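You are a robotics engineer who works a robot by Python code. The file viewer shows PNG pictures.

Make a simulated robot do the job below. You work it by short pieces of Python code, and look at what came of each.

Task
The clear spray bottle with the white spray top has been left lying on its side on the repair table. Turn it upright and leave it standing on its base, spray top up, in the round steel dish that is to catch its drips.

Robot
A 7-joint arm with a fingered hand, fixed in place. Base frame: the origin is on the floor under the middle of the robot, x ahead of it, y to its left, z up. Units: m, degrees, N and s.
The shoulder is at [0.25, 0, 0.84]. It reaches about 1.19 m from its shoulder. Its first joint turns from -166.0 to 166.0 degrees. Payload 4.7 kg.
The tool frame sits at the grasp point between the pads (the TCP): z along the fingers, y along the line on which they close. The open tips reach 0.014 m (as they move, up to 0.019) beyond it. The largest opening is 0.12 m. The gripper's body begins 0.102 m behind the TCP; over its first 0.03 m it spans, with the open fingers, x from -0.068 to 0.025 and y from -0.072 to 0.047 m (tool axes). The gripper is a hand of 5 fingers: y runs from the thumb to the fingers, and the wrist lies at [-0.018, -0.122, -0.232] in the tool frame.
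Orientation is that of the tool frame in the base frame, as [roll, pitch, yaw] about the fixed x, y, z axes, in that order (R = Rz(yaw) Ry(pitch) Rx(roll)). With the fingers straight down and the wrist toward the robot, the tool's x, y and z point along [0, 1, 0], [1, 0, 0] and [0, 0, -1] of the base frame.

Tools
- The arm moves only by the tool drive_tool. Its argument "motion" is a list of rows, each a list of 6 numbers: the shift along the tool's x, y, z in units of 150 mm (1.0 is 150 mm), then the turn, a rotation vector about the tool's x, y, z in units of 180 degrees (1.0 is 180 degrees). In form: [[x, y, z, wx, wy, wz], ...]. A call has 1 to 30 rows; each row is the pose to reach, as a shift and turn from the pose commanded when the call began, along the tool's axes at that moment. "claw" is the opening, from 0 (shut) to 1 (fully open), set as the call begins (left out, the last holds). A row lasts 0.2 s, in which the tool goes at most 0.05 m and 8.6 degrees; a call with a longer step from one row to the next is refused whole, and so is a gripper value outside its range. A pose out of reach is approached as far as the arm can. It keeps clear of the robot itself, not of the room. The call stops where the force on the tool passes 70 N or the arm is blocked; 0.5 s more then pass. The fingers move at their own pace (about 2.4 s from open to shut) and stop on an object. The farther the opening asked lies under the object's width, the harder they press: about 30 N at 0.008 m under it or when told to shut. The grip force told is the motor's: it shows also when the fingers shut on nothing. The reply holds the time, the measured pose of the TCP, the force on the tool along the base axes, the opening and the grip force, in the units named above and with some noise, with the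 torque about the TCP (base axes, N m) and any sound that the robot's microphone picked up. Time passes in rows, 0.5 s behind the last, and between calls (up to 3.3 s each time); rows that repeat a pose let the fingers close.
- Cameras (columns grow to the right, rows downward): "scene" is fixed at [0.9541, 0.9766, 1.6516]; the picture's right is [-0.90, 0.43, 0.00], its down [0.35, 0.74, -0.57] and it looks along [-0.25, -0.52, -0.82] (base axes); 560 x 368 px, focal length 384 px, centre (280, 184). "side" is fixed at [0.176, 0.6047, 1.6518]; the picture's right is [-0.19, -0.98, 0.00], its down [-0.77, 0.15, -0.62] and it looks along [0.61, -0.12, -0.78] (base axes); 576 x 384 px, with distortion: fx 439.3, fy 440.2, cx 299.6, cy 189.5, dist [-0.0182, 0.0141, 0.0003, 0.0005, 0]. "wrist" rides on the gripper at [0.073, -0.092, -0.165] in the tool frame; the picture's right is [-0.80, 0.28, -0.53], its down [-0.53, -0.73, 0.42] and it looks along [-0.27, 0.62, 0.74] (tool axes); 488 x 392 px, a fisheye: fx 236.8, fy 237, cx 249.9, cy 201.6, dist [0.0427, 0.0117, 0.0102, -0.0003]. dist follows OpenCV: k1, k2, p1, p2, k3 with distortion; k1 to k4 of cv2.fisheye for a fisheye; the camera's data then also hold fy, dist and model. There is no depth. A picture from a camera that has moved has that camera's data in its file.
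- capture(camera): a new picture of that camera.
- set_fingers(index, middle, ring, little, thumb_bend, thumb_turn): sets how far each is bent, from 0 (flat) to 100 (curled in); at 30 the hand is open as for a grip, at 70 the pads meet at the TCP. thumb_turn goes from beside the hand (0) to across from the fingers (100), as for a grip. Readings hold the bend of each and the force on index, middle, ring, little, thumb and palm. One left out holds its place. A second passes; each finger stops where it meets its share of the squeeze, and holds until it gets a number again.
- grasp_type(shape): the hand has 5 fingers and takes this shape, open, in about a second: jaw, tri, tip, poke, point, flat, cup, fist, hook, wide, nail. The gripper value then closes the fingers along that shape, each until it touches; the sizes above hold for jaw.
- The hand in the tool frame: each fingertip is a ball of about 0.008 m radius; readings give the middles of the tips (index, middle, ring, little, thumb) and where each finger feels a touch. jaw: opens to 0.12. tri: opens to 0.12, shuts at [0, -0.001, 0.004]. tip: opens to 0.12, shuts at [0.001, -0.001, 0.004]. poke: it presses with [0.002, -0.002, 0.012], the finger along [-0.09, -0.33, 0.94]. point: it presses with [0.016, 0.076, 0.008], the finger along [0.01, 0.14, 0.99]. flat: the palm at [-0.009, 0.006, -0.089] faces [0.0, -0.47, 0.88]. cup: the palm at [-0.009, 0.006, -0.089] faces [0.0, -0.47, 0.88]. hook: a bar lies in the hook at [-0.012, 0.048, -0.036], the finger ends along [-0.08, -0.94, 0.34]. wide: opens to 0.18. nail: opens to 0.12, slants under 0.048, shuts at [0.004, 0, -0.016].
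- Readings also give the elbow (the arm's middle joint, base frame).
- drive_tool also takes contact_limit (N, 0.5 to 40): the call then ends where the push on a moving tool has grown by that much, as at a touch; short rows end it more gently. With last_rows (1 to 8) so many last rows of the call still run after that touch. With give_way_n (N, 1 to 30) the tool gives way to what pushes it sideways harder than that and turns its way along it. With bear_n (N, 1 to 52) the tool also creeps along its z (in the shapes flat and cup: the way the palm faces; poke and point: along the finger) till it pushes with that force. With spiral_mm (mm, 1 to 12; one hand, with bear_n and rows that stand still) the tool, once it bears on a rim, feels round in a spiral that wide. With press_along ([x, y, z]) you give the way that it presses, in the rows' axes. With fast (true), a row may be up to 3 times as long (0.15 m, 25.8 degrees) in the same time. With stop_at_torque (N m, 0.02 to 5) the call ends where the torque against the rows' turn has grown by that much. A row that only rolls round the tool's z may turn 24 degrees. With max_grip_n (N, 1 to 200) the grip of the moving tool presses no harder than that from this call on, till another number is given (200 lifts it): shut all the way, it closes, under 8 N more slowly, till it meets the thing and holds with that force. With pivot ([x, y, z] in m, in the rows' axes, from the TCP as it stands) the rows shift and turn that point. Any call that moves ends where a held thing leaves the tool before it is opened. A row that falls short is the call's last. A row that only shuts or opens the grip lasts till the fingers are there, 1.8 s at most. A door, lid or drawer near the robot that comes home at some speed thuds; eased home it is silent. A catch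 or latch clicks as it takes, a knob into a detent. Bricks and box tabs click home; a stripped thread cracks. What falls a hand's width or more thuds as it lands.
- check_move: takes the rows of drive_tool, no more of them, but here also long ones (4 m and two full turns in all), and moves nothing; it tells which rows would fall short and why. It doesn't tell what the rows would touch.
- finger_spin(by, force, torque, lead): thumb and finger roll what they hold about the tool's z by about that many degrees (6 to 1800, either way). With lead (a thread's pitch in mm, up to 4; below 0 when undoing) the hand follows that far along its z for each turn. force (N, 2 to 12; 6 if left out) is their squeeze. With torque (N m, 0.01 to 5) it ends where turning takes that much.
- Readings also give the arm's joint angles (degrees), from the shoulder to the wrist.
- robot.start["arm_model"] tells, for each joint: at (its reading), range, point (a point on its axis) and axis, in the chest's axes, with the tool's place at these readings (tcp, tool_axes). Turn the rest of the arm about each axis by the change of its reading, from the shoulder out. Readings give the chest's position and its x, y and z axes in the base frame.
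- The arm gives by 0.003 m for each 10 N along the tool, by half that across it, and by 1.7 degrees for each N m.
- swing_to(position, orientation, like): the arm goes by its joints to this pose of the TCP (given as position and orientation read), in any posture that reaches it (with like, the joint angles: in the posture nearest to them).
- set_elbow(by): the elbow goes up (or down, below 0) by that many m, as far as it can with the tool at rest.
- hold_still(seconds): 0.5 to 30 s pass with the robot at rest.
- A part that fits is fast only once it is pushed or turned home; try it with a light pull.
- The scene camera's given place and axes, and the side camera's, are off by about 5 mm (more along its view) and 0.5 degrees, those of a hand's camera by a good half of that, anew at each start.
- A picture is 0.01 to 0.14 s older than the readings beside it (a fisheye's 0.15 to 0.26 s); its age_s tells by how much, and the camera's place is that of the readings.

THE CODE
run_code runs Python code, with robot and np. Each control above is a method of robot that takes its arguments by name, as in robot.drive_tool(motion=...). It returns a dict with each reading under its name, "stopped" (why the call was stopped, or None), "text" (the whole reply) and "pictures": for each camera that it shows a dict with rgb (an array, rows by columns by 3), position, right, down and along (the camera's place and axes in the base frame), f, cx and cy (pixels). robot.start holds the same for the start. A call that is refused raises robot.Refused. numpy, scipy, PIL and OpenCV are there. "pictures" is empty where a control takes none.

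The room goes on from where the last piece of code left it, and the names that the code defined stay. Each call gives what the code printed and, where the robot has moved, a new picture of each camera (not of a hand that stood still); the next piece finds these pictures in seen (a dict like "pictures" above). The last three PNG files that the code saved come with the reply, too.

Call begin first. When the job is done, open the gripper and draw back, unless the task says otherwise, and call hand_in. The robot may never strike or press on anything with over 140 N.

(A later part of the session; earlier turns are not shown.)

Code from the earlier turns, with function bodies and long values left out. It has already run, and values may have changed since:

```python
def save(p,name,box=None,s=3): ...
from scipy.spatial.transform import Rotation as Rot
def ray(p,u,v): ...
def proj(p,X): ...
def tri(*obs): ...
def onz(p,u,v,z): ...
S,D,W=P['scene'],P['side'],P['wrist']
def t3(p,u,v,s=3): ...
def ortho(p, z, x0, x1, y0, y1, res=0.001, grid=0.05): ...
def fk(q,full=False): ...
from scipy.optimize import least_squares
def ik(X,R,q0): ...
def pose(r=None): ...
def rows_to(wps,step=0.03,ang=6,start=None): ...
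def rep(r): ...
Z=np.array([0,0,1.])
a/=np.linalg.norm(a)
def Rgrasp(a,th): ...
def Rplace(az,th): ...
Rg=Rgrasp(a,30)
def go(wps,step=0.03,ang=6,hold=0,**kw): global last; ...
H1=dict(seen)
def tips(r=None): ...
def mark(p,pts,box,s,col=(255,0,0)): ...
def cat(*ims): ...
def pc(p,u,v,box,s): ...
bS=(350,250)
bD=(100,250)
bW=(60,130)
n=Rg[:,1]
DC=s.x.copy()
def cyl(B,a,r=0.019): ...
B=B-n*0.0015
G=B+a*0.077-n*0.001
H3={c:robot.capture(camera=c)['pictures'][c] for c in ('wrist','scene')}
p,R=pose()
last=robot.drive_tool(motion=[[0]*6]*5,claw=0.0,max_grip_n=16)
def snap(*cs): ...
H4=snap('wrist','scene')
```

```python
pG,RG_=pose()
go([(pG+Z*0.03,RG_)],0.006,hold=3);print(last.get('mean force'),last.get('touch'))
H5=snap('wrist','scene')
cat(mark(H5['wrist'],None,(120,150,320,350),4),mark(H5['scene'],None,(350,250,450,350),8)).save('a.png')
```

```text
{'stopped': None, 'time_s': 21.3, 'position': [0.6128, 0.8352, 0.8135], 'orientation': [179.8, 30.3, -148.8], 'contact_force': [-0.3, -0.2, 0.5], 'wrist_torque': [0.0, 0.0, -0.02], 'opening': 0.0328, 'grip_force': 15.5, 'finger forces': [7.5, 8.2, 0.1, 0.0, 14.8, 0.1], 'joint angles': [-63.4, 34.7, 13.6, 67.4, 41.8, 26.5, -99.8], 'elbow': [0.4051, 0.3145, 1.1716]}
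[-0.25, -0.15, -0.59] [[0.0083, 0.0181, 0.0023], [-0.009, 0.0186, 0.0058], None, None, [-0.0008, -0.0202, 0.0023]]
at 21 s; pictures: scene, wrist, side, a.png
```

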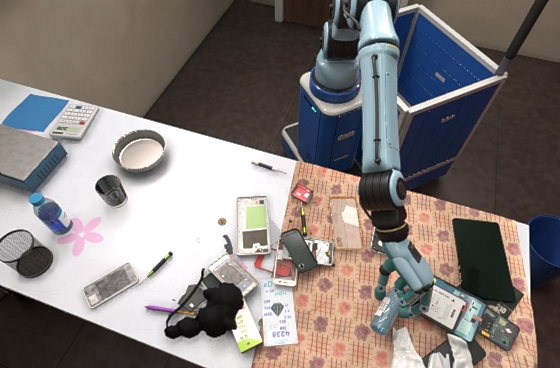

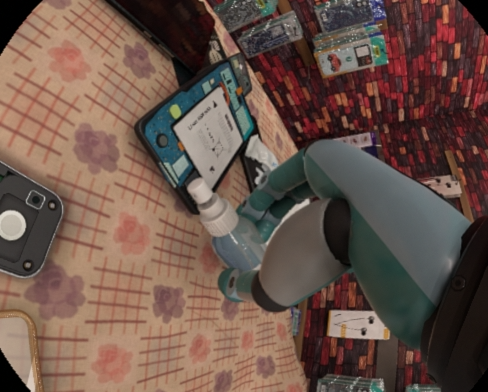

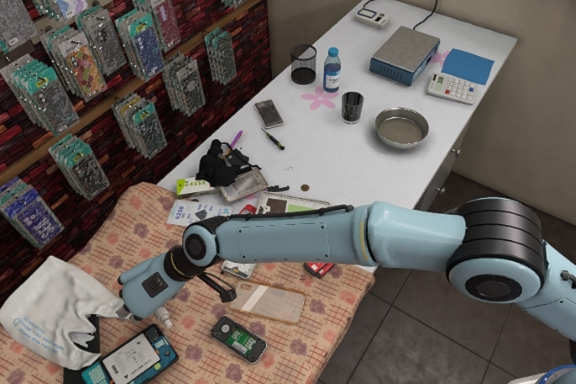

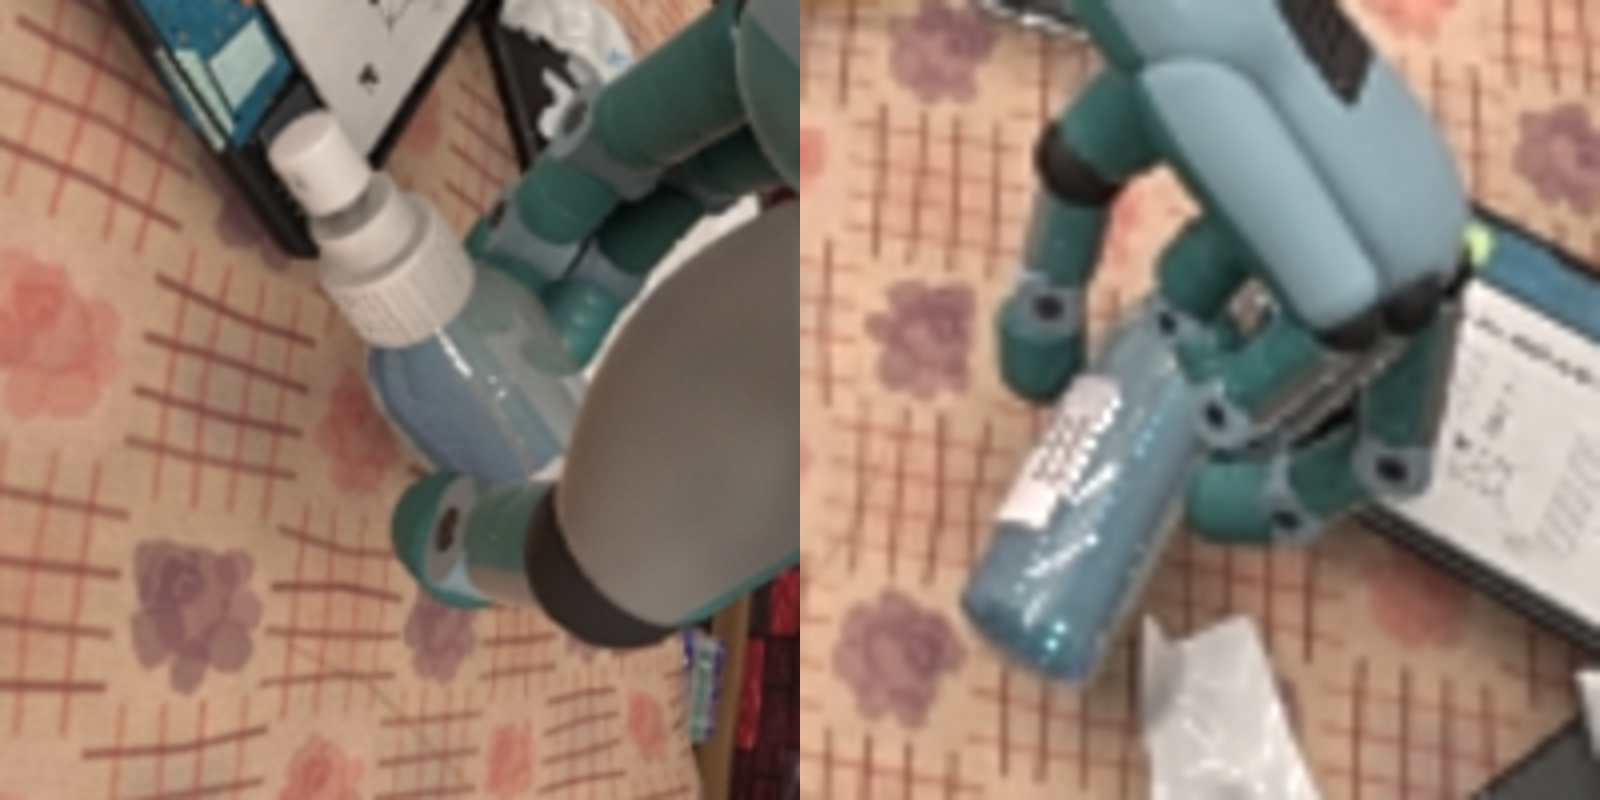

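```python
go([(pG+Z*0.22,RG_)],0.02)
Rp=Rplace(72,32)
wps=[(np.array([0.90,0.28,1.02]),Rp)]
rows=rows_to(wps,0.03,5.5);print(len(rows),np.degrees(Rot.from_matrix(RG_.T@Rp).magnitude()))
p0,R0=pose();q=np.array(last['joint angles'])
for r in rows[::3]+[rows[-1]]:
    X=p0+R0@np.array(r[:3])*.15;R=R0@Rot.from_rotvec(np.array(r[3:])*np.pi).as_matrix()
    q,e=ik(X,R,q);print(q.round(),round(e,3),'wrist',(X+R@[-0.018,-0.122,-0.232]).round(2),'cam',(X+R@[0.073,-0.092,-0.165]).round(2),'axis',(R@RG_.T@a).round(2))
print(robot.check_move(motion=rows)['text'])
```

```text
{'stopped': None, 'time_s': 23.8, 'position': [0.6091, 0.8375, 0.9999], 'orientation': [-179.9, 29.8, -148.7], 'contact_force': [-0.1, 0.0, -0.5], 'wrist_torque': [-0.03, 0.02, 0.03], 'opening': 0.0328, 'grip_force': 16.2, 'finger forces': [7.4, 8.2, 0.0, 0.0, 14.9, 0.0], 'joint angles': [-63.6, 35.3, 2.9, 56.5, 24.9, 44.5, -79.4], 'elbow': [0.3971, 0.2907, 1.2042]}
28 150.98601168039875
[-62.  32.   5.  61.  29.  41. -79.] 0.0 wrist [0.6  0.65 1.21] cam [0.54 0.66 1.11] axis [-0.89 -0.46  0.03]
[-57.  22.  10.  72.  43.  32. -81.] 0.0 wrist [0.63 0.57 1.19] cam [0.56 0.61 1.1 ] axis [-0.95 -0.29  0.13]
[-51.  14.  16.  79.  60.  27. -87.] 0.0 wrist [0.65 0.5  1.17] cam [0.57 0.56 1.1 ] axis [-0.96 -0.13  0.26]
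[-46.   6.  23.  84.  78.  25. -91.] 0.0 wrist [0.66 0.43 1.16] cam [0.59 0.51 1.11] axis [-0.92  0.02  0.4 ]
[-40.  -1.  29.  87.  92.  24. -93.] 0.0 wrist [0.67 0.36 1.14] cam [0.62 0.46 1.11] axis [-0.83  0.13  0.55]
[-35.  -6.  32.  90. 103.  23. -91.] 0.0 wrist [0.68 0.3  1.13] cam [0.64 0.41 1.12] axis [-0.69  0.2   0.69]
[-30.  -9.  33.  93. 110.  22. -86.] 0.0 wrist [0.69 0.25 1.12] cam [0.67 0.36 1.13] axis [-0.53  0.23  0.82]
[-24. -10.  32.  97. 114.  20. -77.] 0.0 wrist [0.7  0.2  1.12] cam [0.7  0.32 1.14] axis [-0.35  0.21  0.91]
[-19.  -8.  27. 100. 113.  18. -63.] 0.0 wrist [0.71 0.16 1.12] cam [0.74 0.27 1.16] axis [-0.16  0.14  0.98]
[-14.  -3.  18. 105. 105.  15. -43.] 0.0 wrist [0.72 0.12 1.13] cam [0.78 0.21 1.17] axis [0.01 0.03 1.  ]
[-14.  -3.  18. 105. 105.  15. -43.] 0.0 wrist [0.72 0.12 1.13] cam [0.78 0.21 1.17] axis [0.01 0.03 1.  ]
every row is in reach
fingertips at the last pose, as now bent (base frame): [[0.927, 0.283, 1.025], [0.925, 0.272, 1.008], [0.873, 0.204, 1.034], [0.868, 0.192, 1.026], [0.878, 0.292, 1.018]]
at 24 s; pictures: scene, wrist, side
```

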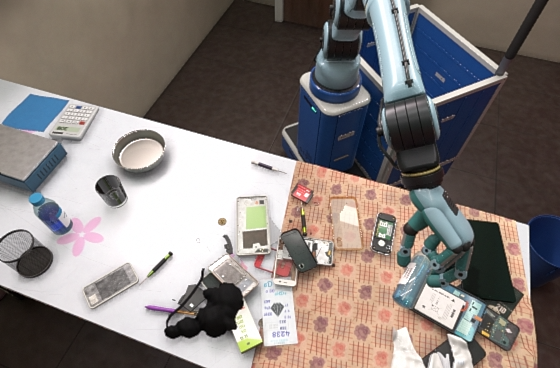

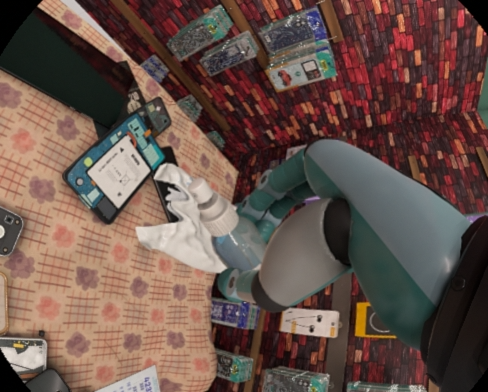

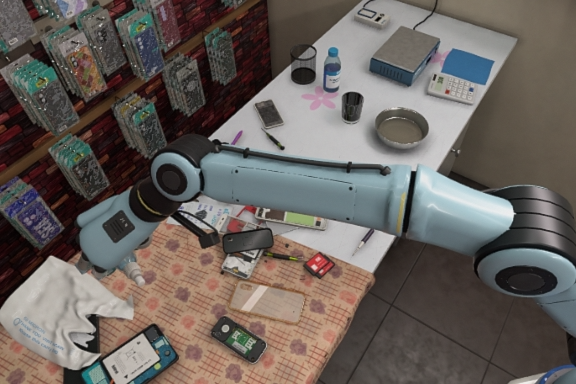

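```python
p0,R0=pose();pe=np.array([0.90,0.28,1.0])
Rm=R0@Rot.from_rotvec(Rot.from_matrix(R0.T@Rp).as_rotvec()/2).as_matrix()
r=go([((p0+pe)/2,Rm)],0.02,3.5)
if r['stopped'] is None and r['opening']>0.028:
    go([(pe,Rp)],0.02,3.5,hold=2)
H6=snap('wrist','scene','side')
p,R=pose()
uS=proj(H6['scene'],p)[0].astype(int);uD=proj(H6['side'],p)[0].astype(int)
cat(mark(H6['scene'],None,(uS[0]-50,uS[1]-50,uS[0]+50,uS[1]+50),8),mark(H6['side'],None,(uD[0]-50,uD[1]-50,uD[0]+50,uD[1]+50),8)).save('a.png');print(uS,uD)
mark(H6['wrist'],None,(120,150,320,350),4).save('b.png')
```

```text
{'stopped': None, 'time_s': 28.7, 'position': [0.7568, 0.5587, 0.9998], 'orientation': [147.9, -11.9, 149.4], 'contact_force': [-0.5, -0.1, -1.1], 'wrist_torque': [-0.02, 0.0, 0.02], 'opening': 0.0316, 'grip_force': 16.0, 'finger forces': [6.9, 7.8, 0.0, 0.0, 14.4, 0.0], 'joint angles': [-38.5, -1.2, 28.0, 90.1, 100.1, 24.2, -97.9], 'elbow': [0.3611, 0.0882, 1.2803]}
{'stopped': None, 'time_s': 33.6, 'position': [0.8979, 0.2799, 0.9972], 'orientation': [180.0, -58.4, 72.0], 'contact_force': [0.4, -0.9, -1.0], 'wrist_torque': [-0.02, 0.04, 0.01], 'opening': 0.0315, 'grip_force': 15.6, 'finger forces': [7.1, 7.7, 0.1, 0.1, 14.1, 0.1], 'joint angles': [-14.4, -4.1, 21.8, 105.1, 115.8, 16.2, -53.8], 'elbow': [0.3438, 0.0231, 1.303]}
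[175 116] [380 101]
at 34 s; pictures: scene, wrist, side, a.png, b.png
```

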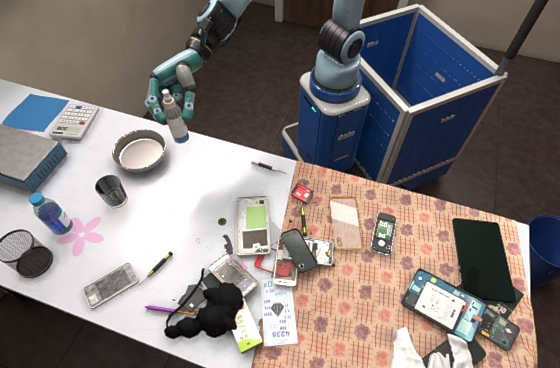

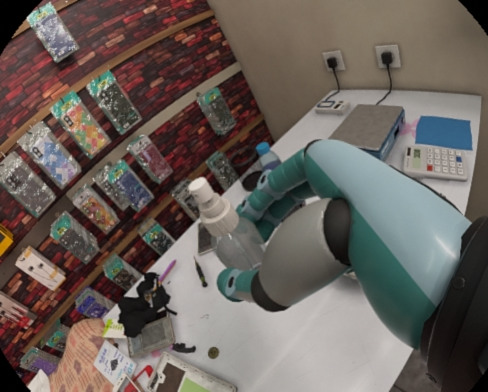

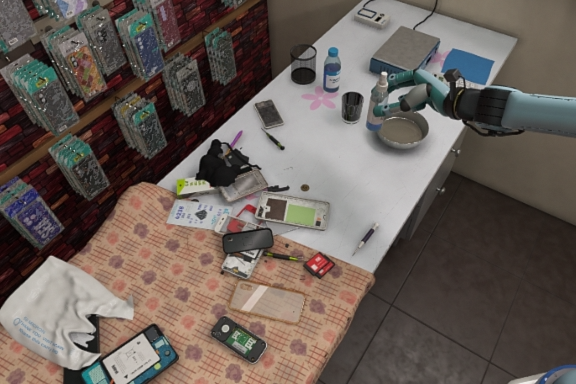

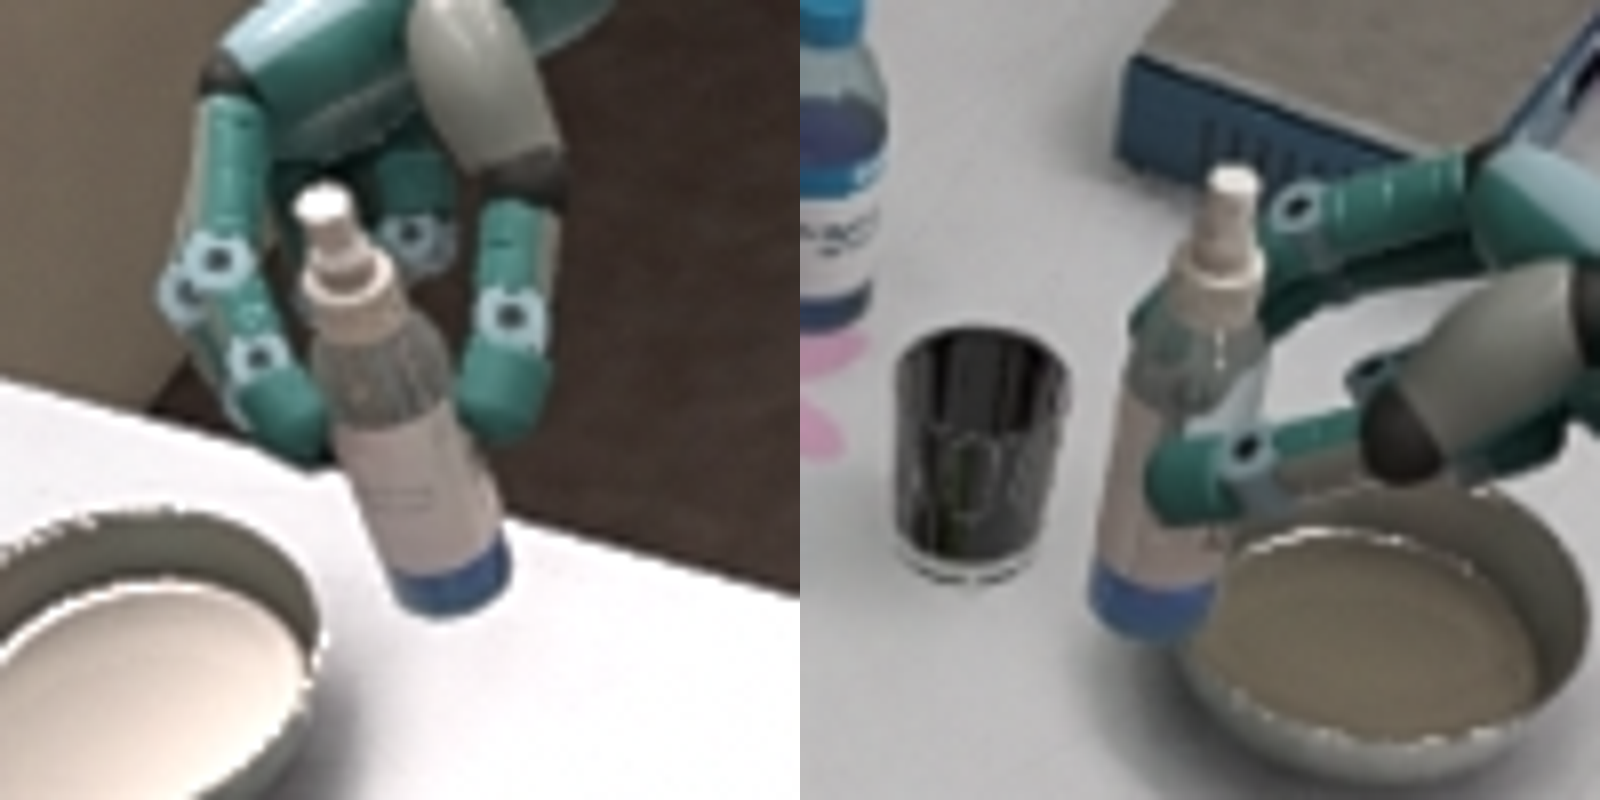

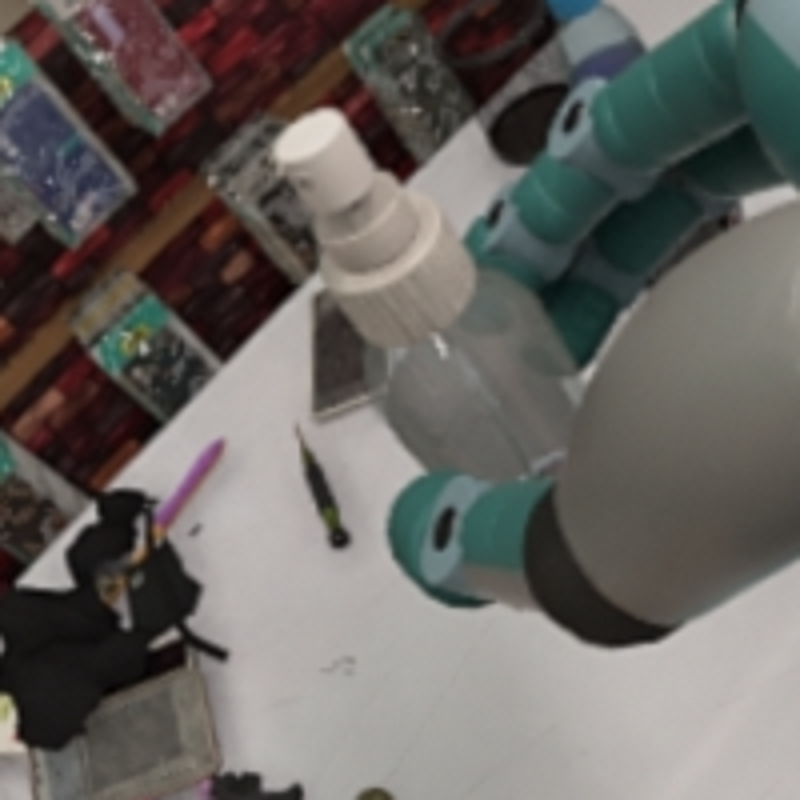

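```python
b1=(uS[0]-50,uS[1]-50);b2=(uD[0]-50,uD[1]-50)
T,e=tri(pc(H6['scene'],322,203,b1,8),pc(H6['side'],433,180,b2,8));print('top',T,e)
T3,e=tri(pc(H6['scene'],322,203,b1,8),pc(H6['side'],433,180,b2,8),pc(H6['wrist'],306,137,(120,150),4));print('top3',T3,e)
edges=[pc(H6['scene'],u,v,b1,8) for u,v in [(314,365),(352,480),(372,535),(391,585),(447,350),(490,475),(508,545)]]+[pc(H6['side'],u-800,v,b2,8) for u,v in [(1124,385),(1110,470),(1098,545),(1090,590),(1270,350),(1224,575),(1217,605)]]
def f(x):
    ax=np.array([x[2],x[3],1]);ax/=np.linalg.norm(ax);c=np.array([x[0],x[1],1.0]);out=[]
    for p_,u,v in edges:
        o,d=ray(p_,u,v);m=np.cross(d,ax);m/=np.linalg.norm(m);out.append(abs((c-o)@m)-x[4])
    dT=T-c;out+=list(1.5*(dT-ax*(dT@ax)))
    return out
s=least_squares(f,[0.9,0.28,0,0,0.0195]);print(s.x,s.fun.round(4))
ax=np.array([s.x[2],s.x[3],1]);ax/=np.linalg.norm(ax);print('tilt',np.degrees(np.arccos(ax[2])))
p,R=pose();Bb=T-ax*0.153
print('axis tool',R.T@ax,'base tool',R.T@(Bb-p),Bb)
cat(mark(H6['scene'],cyl(Bb,ax),(uS[0]-50,uS[1]-50,uS[0]+50,uS[1]+50),8),mark(H6['side'],cyl(Bb,ax),(uD[0]-50,uD[1]-50,uD[0]+50,uD[1]+50),8)).save('a.png')
mark(H6['wrist'],cyl(Bb,ax),(120,150,320,350),4).save('b.png')
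```

```text
top [0.9034 0.28   1.0742] [0.0024, 0.0024]
top3 [0.9027 0.2814 1.0754] [0.0027, 0.0024, 0.0009]
[ 0.9019  0.2822  0.018  -0.0249  0.019 ] [-0.001   0.0002  0.0004  0.0002  0.      0.0009 -0.0004  0.0006  0.0002
 -0.0003 -0.0003 -0.0007  0.0001  0.      0.0003 -0.0005 -0.    ]
tilt 1.7592526279301817
axis tool [ 0.8419  0.0248 -0.5391] base tool [-0.0623  0.0014  0.0437] [0.9006 0.2838 0.9213]
at 34 s; pictures: a.png, b.png
```

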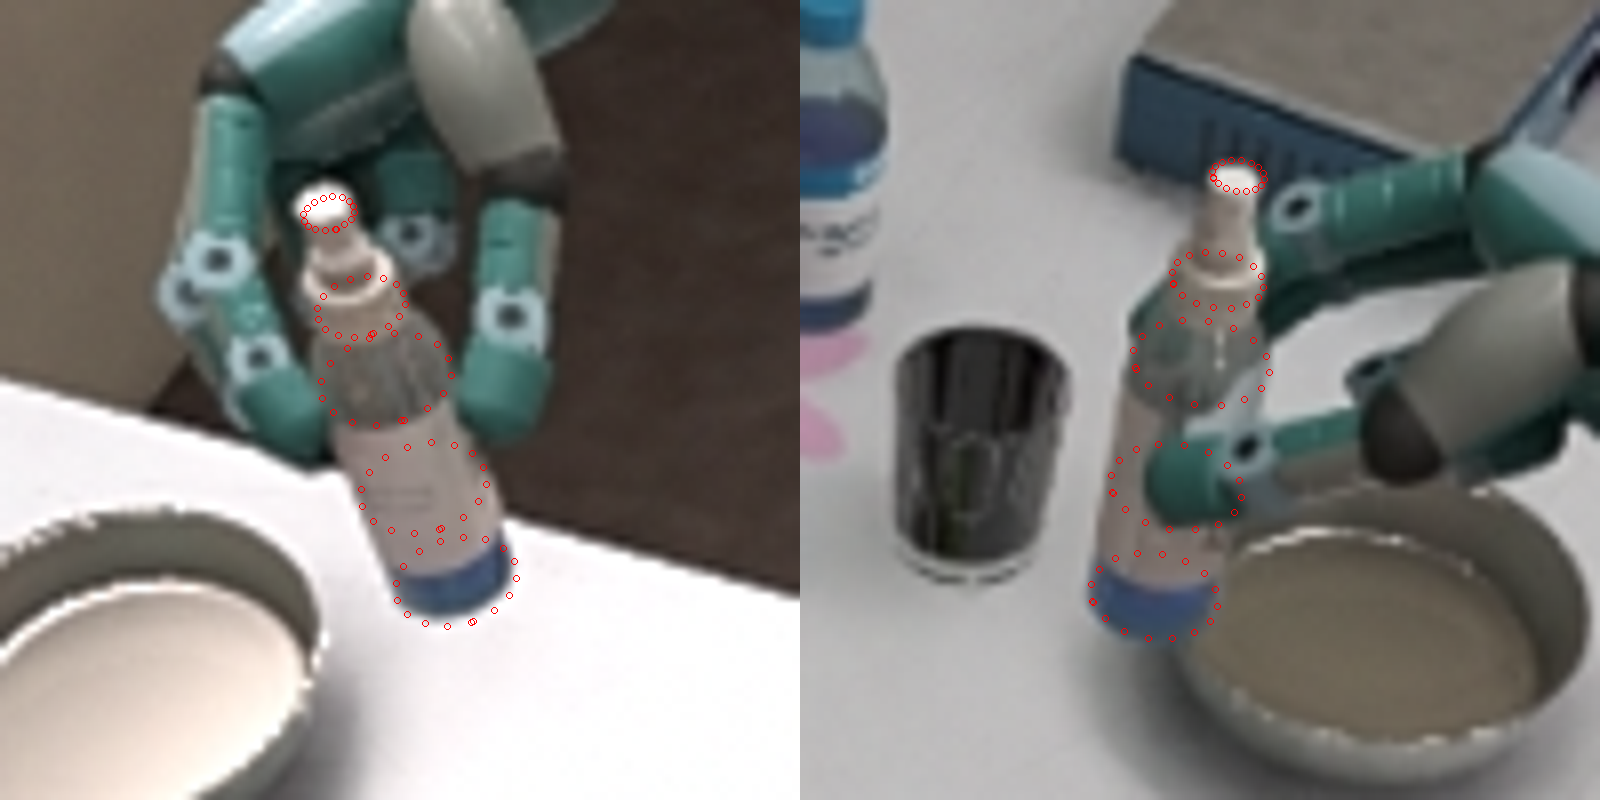

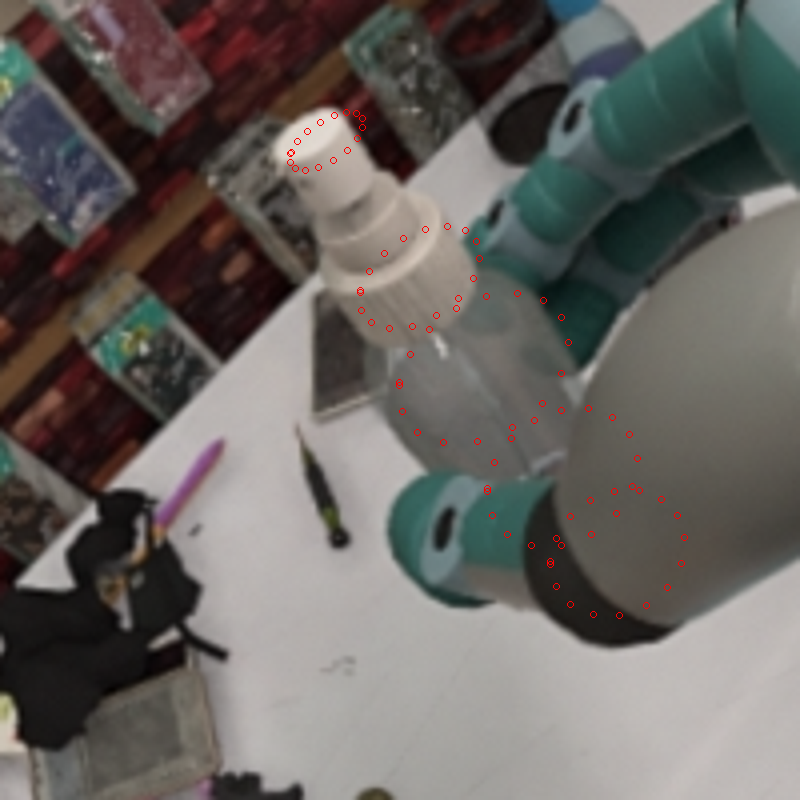

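```python
bt=R.T@(Bb-p);at=R.T@ax
cr=np.cross(ax,Z);Rf=Rot.from_rotvec(cr).as_matrix()@R
def tcp_for(z): return np.array([DC[0],DC[1],z])-Rf@bt
print(robot.check_move(motion=rows_to([(tcp_for(0.88),Rf),(tcp_for(0.755),Rf)],0.02))['text'])
go([(tcp_for(0.88),Rf),(tcp_for(0.815),Rf)],0.015,hold=1)
go([(tcp_for(0.79),Rf)],0.005,hold=3,contact_limit=3)
def look(name='a.png',s=8,h=50):
    H=snap('scene','side');c=np.array([DC[0],DC[1],0.84])
    ims=[]
    for k in ('scene','side'):
        u=proj(H[k],c)[0].astype(int);ims.append(mark(H[k],None,(u[0]-h,u[1]-h,u[0]+h,u[1]+h),s));H[k+'box']=(u[0]-h,u[1]-h)
    cat(*ims).save(name);return H
H7=look()
```

```text
every row is in reach
fingertips at the last pose, as now bent (base frame): [[1.036, 0.149, 0.839], [1.033, 0.139, 0.822], [0.98, 0.071, 0.85], [0.976, 0.059, 0.841], [0.986, 0.159, 0.831]]
{'stopped': None, 'time_s': 37.8, 'position': [1.0109, 0.1459, 0.8911], 'orientation': [177.8, -57.2, 73.7], 'contact_force': [-0.3, 0.5, -0.9], 'wrist_torque': [0.01, 0.02, 0.01], 'opening': 0.03, 'grip_force': 16.0, 'finger forces': [7.6, 7.0, 0.1, 0.0, 14.4, 0.0], 'joint angles': [0.9, 11.9, 23.1, 96.1, 113.3, 30.1, -62.6], 'elbow': [0.4746, -0.0053, 1.2557]}
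{'stopped': None, 'time_s': 39.7, 'position': [1.01, 0.1495, 0.8668], 'orientation': [176.9, -57.4, 74.7], 'contact_force': [0.1, 0.1, -0.5], 'wrist_torque': [0.0, 0.01, -0.02], 'opening': 0.0308, 'grip_force': 15.7, 'finger forces': [7.8, 7.3, 0.0, 0.0, 14.7, 0.0], 'joint angles': [0.8, 12.2, 26.2, 95.4, 118.2, 31.5, -68.1], 'elbow': [0.4853, 0.0, 1.2394]}
at 40 s; pictures: scene, wrist, side, a.png
```

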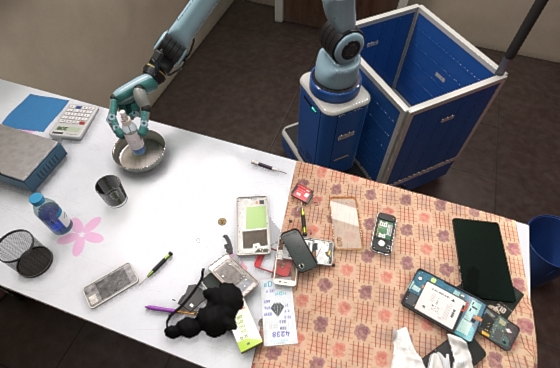

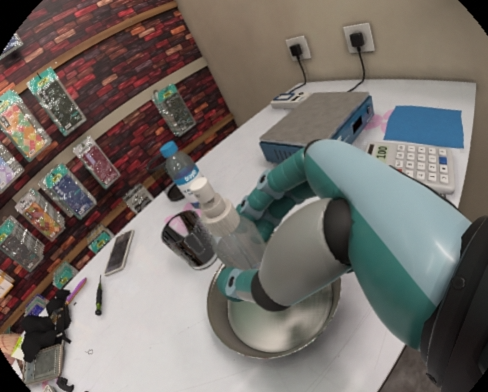

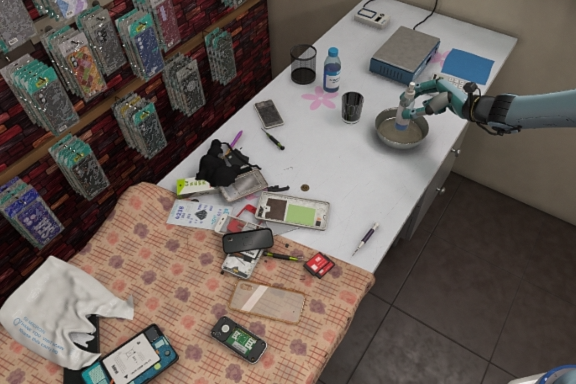

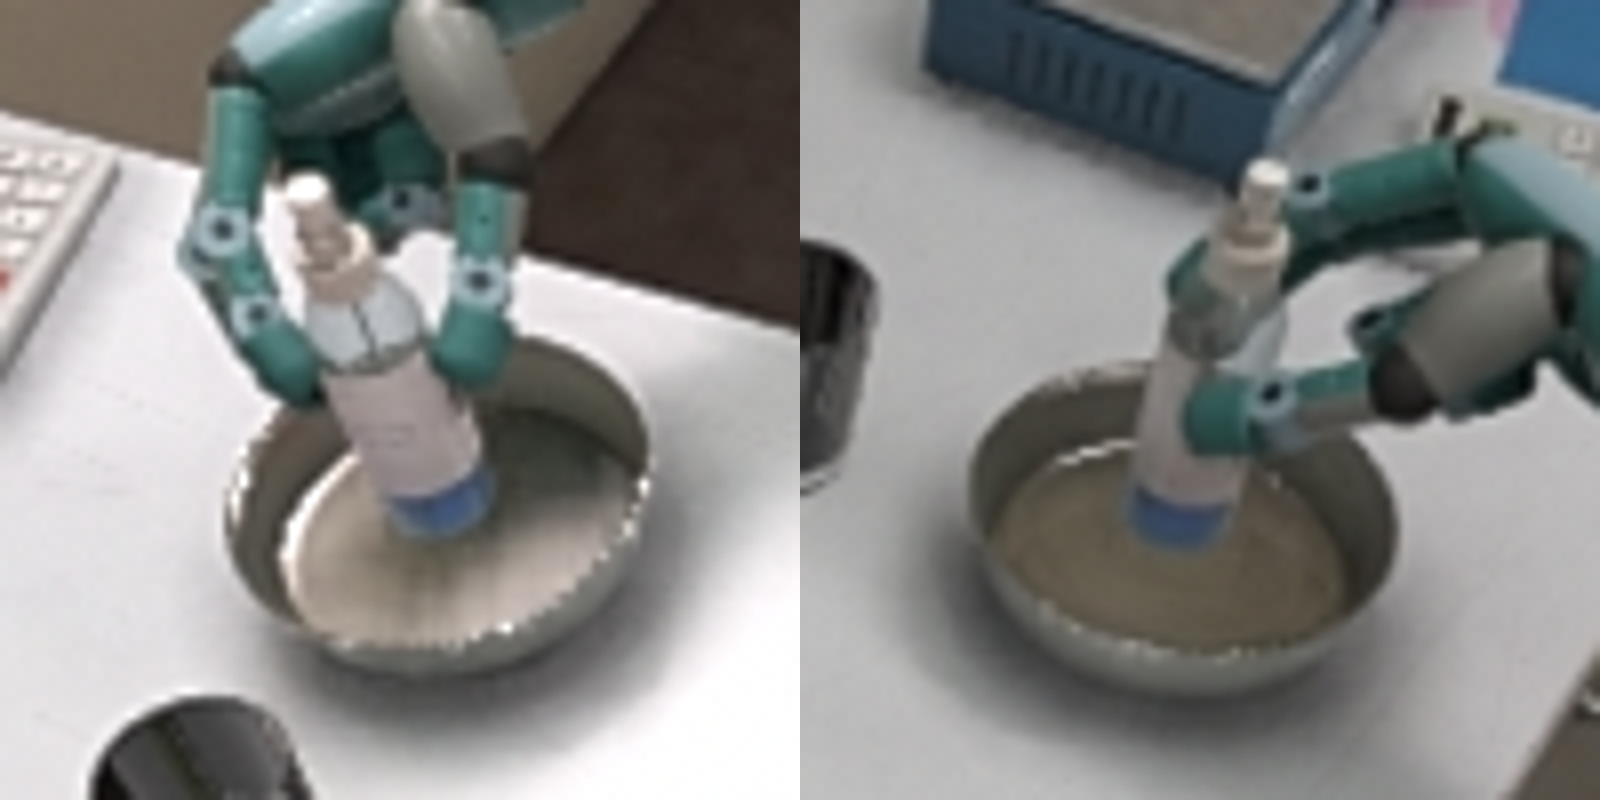

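```python
def tilt(H,ts,bs,td,bd):
    T,e=tri(pc(H['scene'],*ts,H['scenebox'],8),pc(H['side'],td[0]-800,td[1],H['sidebox'],8))
    Bq,e2=tri(pc(H['scene'],*bs,H['scenebox'],8),pc(H['side'],bd[0]-800,bd[1],H['sidebox'],8))
    v=T-Bq;print(T,Bq,v/np.linalg.norm(v),np.degrees(np.arccos(v[2]/np.linalg.norm(v))),e,e2)
tilt(H7,(308,189),(440,495),(1266,176),(1178,512))
p,R=pose();print(R@at,p+R@bt)
go([(tcp_for(0.772),Rf)],0.004,contact_limit=3)
if last['stopped'] is None:
    go([(tcp_for(0.750),Rf)],0.0015,contact_limit=2.5)
print(last['text']);p,R=pose();print(R@at,p+R@bt)
H8=look()
```

```text
[1.013  0.1493 0.9431] [1.0163 0.1499 0.7932] [-0.0218 -0.0038  0.9998] 1.2704074613852372 [0.0027, 0.0027] [0.0018, 0.0018]
[-0.0045  0.0001  1.    ] [1.0144 0.1515 0.7909]
{'stopped': None, 'time_s': 41.3, 'position': [1.011, 0.1476, 0.8476], 'orientation': [176.9, -57.4, 74.7], 'contact_force': [0.6, 0.0, 1.4], 'wrist_torque': [0.01, -0.03, 0.0], 'opening': 0.0309, 'grip_force': 16.2, 'finger forces': [8.2, 7.2, 0.0, 0.0, 14.8, 0.1], 'joint angles': [0.9, 12.8, 28.0, 94.8, 120.5, 32.5, -71.0], 'elbow': [0.496, -0.0034, 1.2352]}
{'stopped': "stopped in row 4: the force on the tool changed by as much as was asked; the commanded pose now lies on the row's line, as far along as the tool got", 'time_s': 42.5, 'position': [1.0114, 0.148, 0.8477], 'orientation': [176.7, -57.4, 74.9], 'contact_force': [1.0, 0.7, 2.3], 'wrist_torque': [0.0, -0.03, 0.04], 'opening': 0.0302, 'grip_force': 15.5, 'finger forces': [8.2, 7.3, 0.0, 0.0, 14.4, 0.0], 'joint angles': [0.9, 12.8, 28.1, 94.7, 120.6, 32.6, -71.1], 'elbow': [0.4997, -0.0027, 1.2324]}
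time_s: 42.5
position: [1.0114, 0.148, 0.8477]
orientation: [176.7, -57.4, 74.9]
contact_force: [1.0, 0.7, 2.3]
wrist_torque: [0.0, -0.03, 0.04]
opening: 0.0302
grip_force: 15.5
shape: tri
bend: [60.0, 60.0, 100.0, 100.0, 59.0, 100.0]
finger forces: [8.2, 7.3, 0.0, 0.0, 14.4, 0.0]
fingertips: [[0.0091, 0.0228, 0.0059], [-0.0098, 0.0225, 0.0052], [-0.0299, -0.0052, -0.0787], [-0.0435, -0.0061, -0.0844], [0.0009, -0.0275, 0.0036]]
touch: [[0.009, 0.0173, 0.0031], [-0.0091, 0.0173, 0.0064], -, -, [0.0001, -0.0206, 0.0016]]
joint angles: [0.9, 12.8, 28.1, 94.7, 120.6, 32.6, -71.1]
elbow: [0.4997, -0.0027, 1.2324]
joints allow a turn about the tool's z of: [20.0, -160.0]
chest position: [0.2501, 0.0002, 0.8385]
chest axes: [[1.0, 0.0, 0.0], [0.0, 1.0, 0.0], [0.0, 0.0, 1.0]]
stopped in row 4: the force on the tool changed by as much as was asked; the commanded pose now lies on the row's line, as far along as the tool got
[-0.0063  0.0006  1.    ] [1.016  0.15   0.7718]
at 42 s; pictures: scene, wrist, side, a.png
```

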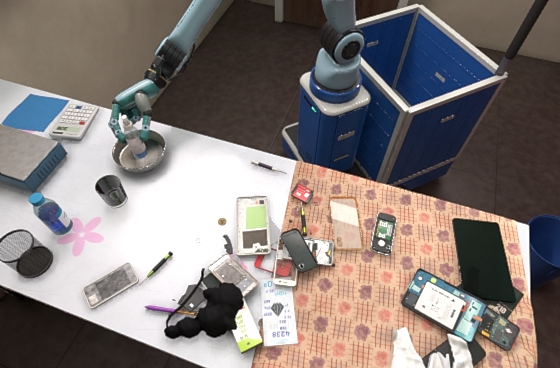

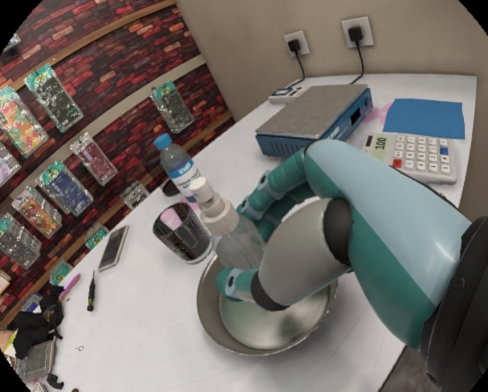

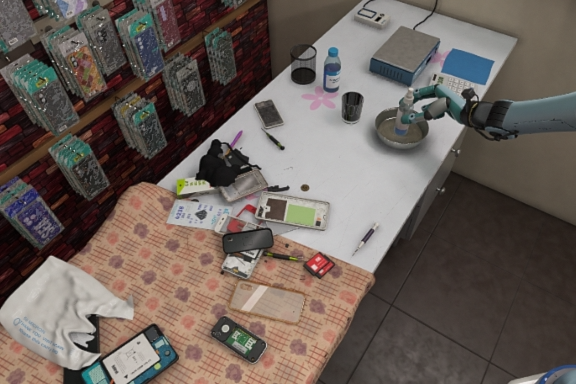

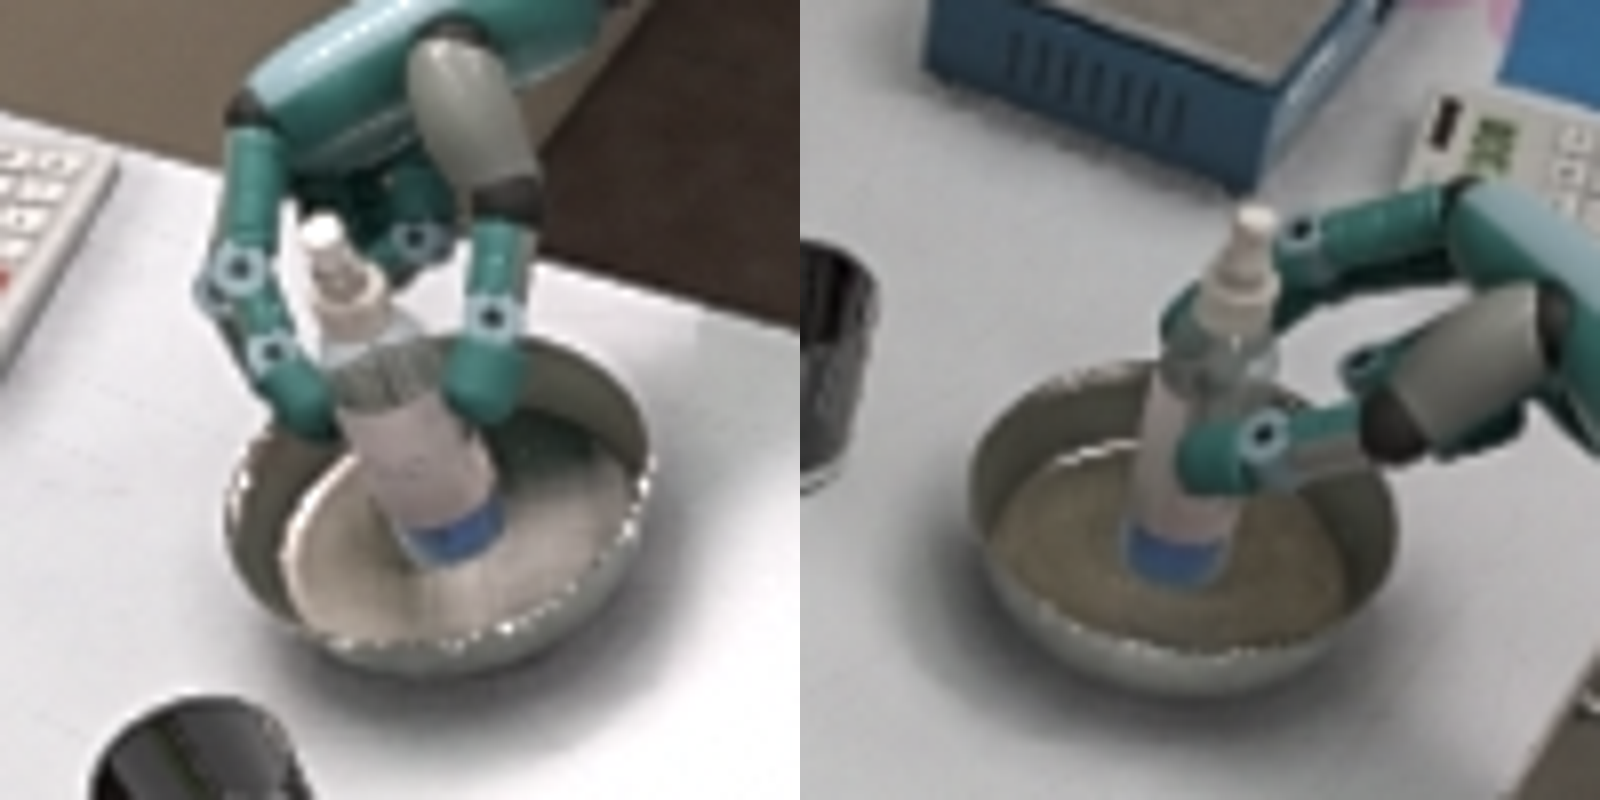

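```python
last=robot.hold_still(seconds=1);print(last['mean force'],last['wrist_torque'],last['finger forces'])
tilt(H8,(322,231),(453,526),(1255,220),(1172,556))
if last['mean force'][2]>0 and np.linalg.norm(last['wrist_torque'])<0.1:
    last=robot.drive_tool(motion=[[0]*6]*4,max_grip_n=5);rep(last);print(last.get('mean force'))
    last=robot.drive_tool(motion=[[0]*6]*4,claw=0.37);rep(last);print(last.get('mean force'))
H9=look()
```

```text
[0.31, 0.44, 2.53] [0.0, -0.05, -0.01] [8.1, 7.4, 0.0, 0.0, 14.2, 0.1]
[1.0147 0.1485 0.9241] [1.0167 0.1474 0.7719] [-0.0136  0.0073  0.9999] 0.8850946130025726 [0.0026, 0.0026] [0.0027, 0.0027]
{'stopped': None, 'time_s': 44.8, 'position': [1.0105, 0.1475, 0.8477], 'orientation': [177.4, -57.2, 74.1], 'contact_force': [0.0, 0.7, 1.8], 'wrist_torque': [0.02, -0.02, 0.02], 'opening': 0.0313, 'grip_force': 5.1, 'finger forces': [3.0, 3.3, 0.0, 0.0, 5.8, 0.0], 'joint angles': [0.9, 12.8, 27.8, 94.9, 119.8, 32.2, -70.3], 'elbow': [0.4944, -0.0016, 1.2362]}
[0.07, 0.4, 3.07]
{'stopped': None, 'time_s': 46.8, 'position': [1.0106, 0.1474, 0.8481], 'orientation': [177.6, -57.2, 74.0], 'contact_force': [0.4, 0.3, -0.5], 'wrist_torque': [0.0, -0.01, 0.0], 'opening': 0.0449, 'grip_force': 0.1, 'finger forces': [0.0, 0.1, 0.0, 0.0, 0.0, 0.0], 'joint angles': [0.9, 12.8, 27.8, 94.9, 119.9, 32.2, -70.3], 'elbow': [0.4944, -0.0016, 1.2362]}
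[0.14, 0.2, 0.49]
at 47 s; pictures: scene, wrist, side, a.png
```

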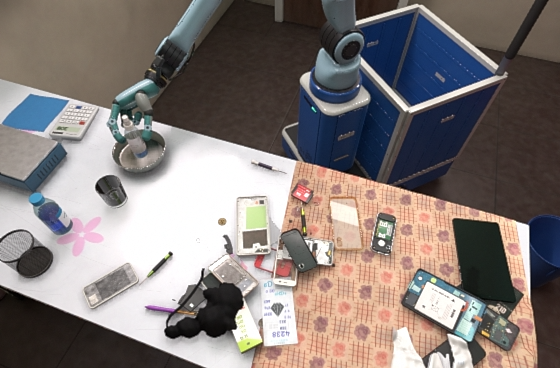

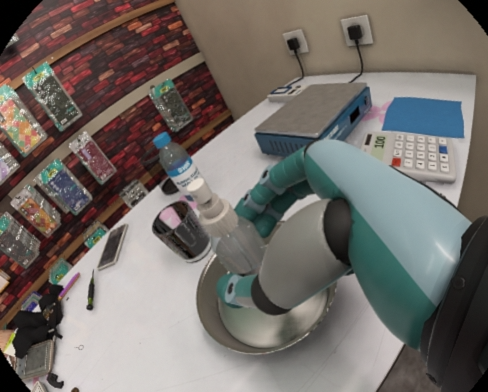

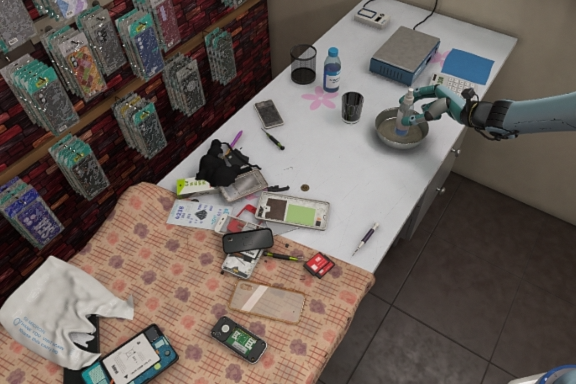

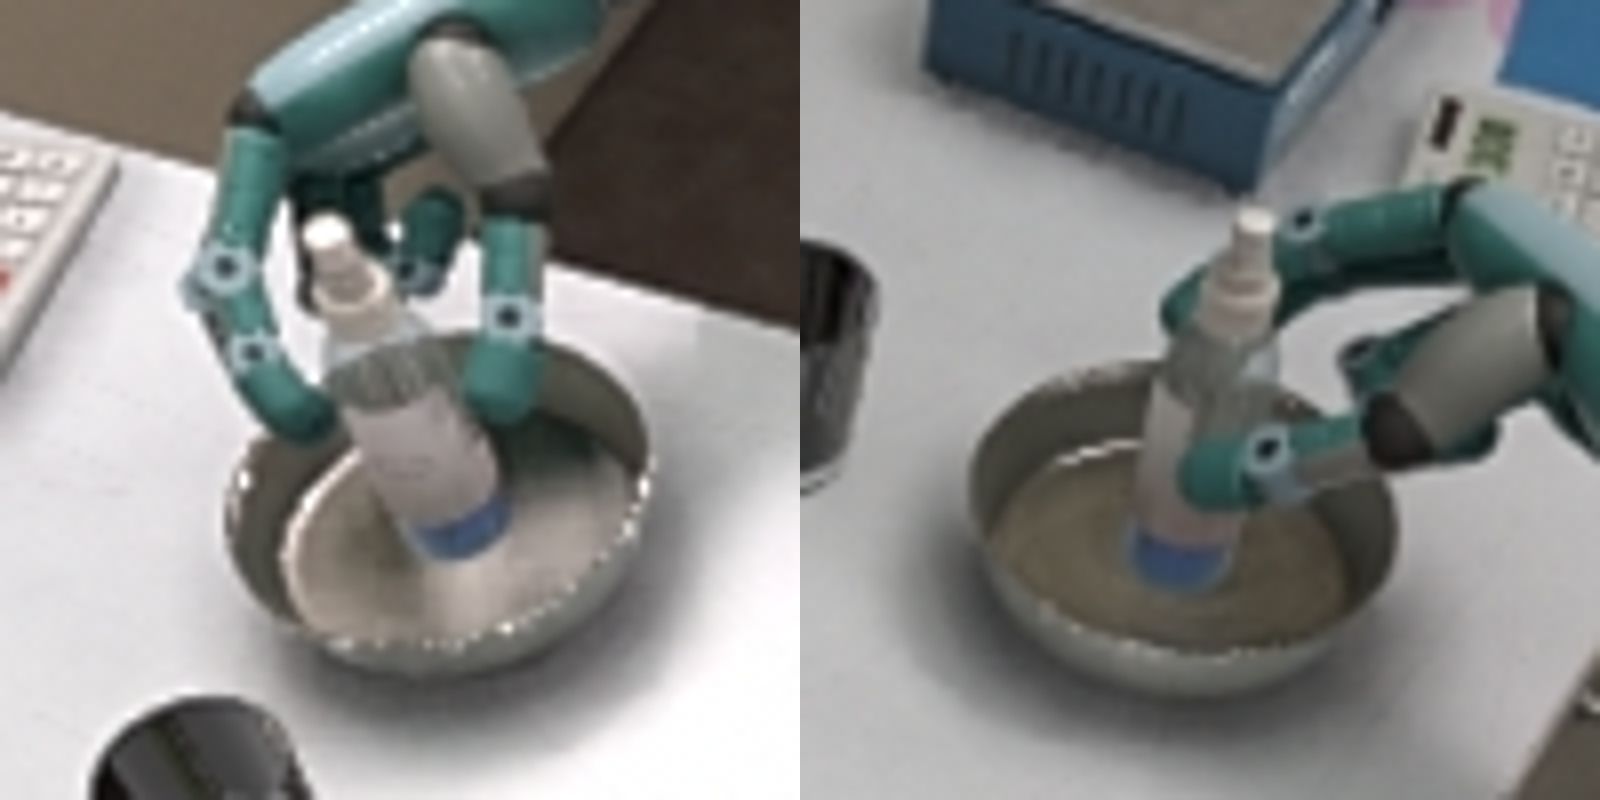

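```python
last=robot.drive_tool(motion=[[0]*6]*4,claw=0.85);rep(last)
p,R=pose()
go([(p-R[:,2]*0.06,R)],0.006,contact_limit=3)
if last['stopped'] is None:
    go([(p-R[:,2]*0.13,R),(p-R[:,2]*0.13+np.array([-0.12,0,0.10]),R)],0.015,claw=1.0)
last=robot.hold_still(seconds=3)
H10=look()
```

```text
{'stopped': None, 'time_s': 48.8, 'position': [1.0106, 0.1474, 0.8481], 'orientation': [177.6, -57.2, 74.0], 'contact_force': [0.1, 0.3, 0.0], 'wrist_torque': [0.01, -0.01, 0.03], 'opening': 0.1022, 'grip_force': 0.0, 'finger forces': [0.0, 0.0, 0.0, 0.1, 0.1, 0.0], 'joint angles': [0.9, 12.8, 27.8, 94.9, 119.9, 32.2, -70.3], 'elbow': [0.4944, -0.0016, 1.2362]}
{'stopped': None, 'time_s': 51.7, 'position': [0.9943, 0.0991, 0.8803], 'orientation': [177.4, -57.2, 74.1], 'contact_force': [0.1, 0.6, 0.6], 'wrist_torque': [-0.01, -0.02, 0.0], 'opening': 0.1022, 'grip_force': 0.1, 'finger forces': [0.1, 0.0, 0.0, 0.0, 0.0, 0.1], 'joint angles': [5.8, 10.4, 25.2, 97.6, 111.0, 34.4, -63.8], 'elbow': [0.4679, -0.0201, 1.2528]}
{'stopped': None, 'time_s': 55.3, 'position': [0.8565, 0.0438, 1.0195], 'orientation': [177.4, -57.2, 74.1], 'contact_force': [0.2, 0.0, 0.2], 'wrist_torque': [0.02, -0.02, -0.01], 'opening': 0.1151, 'grip_force': 0.0, 'finger forces': [0.1, 0.0, 0.0, 0.1, 0.1, 0.0], 'joint angles': [14.9, -8.0, 17.0, 112.3, 88.2, 39.5, -42.3], 'elbow': [0.2946, -0.0107, 1.3178]}
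at 58 s; pictures: scene, wrist, side, a.png
```

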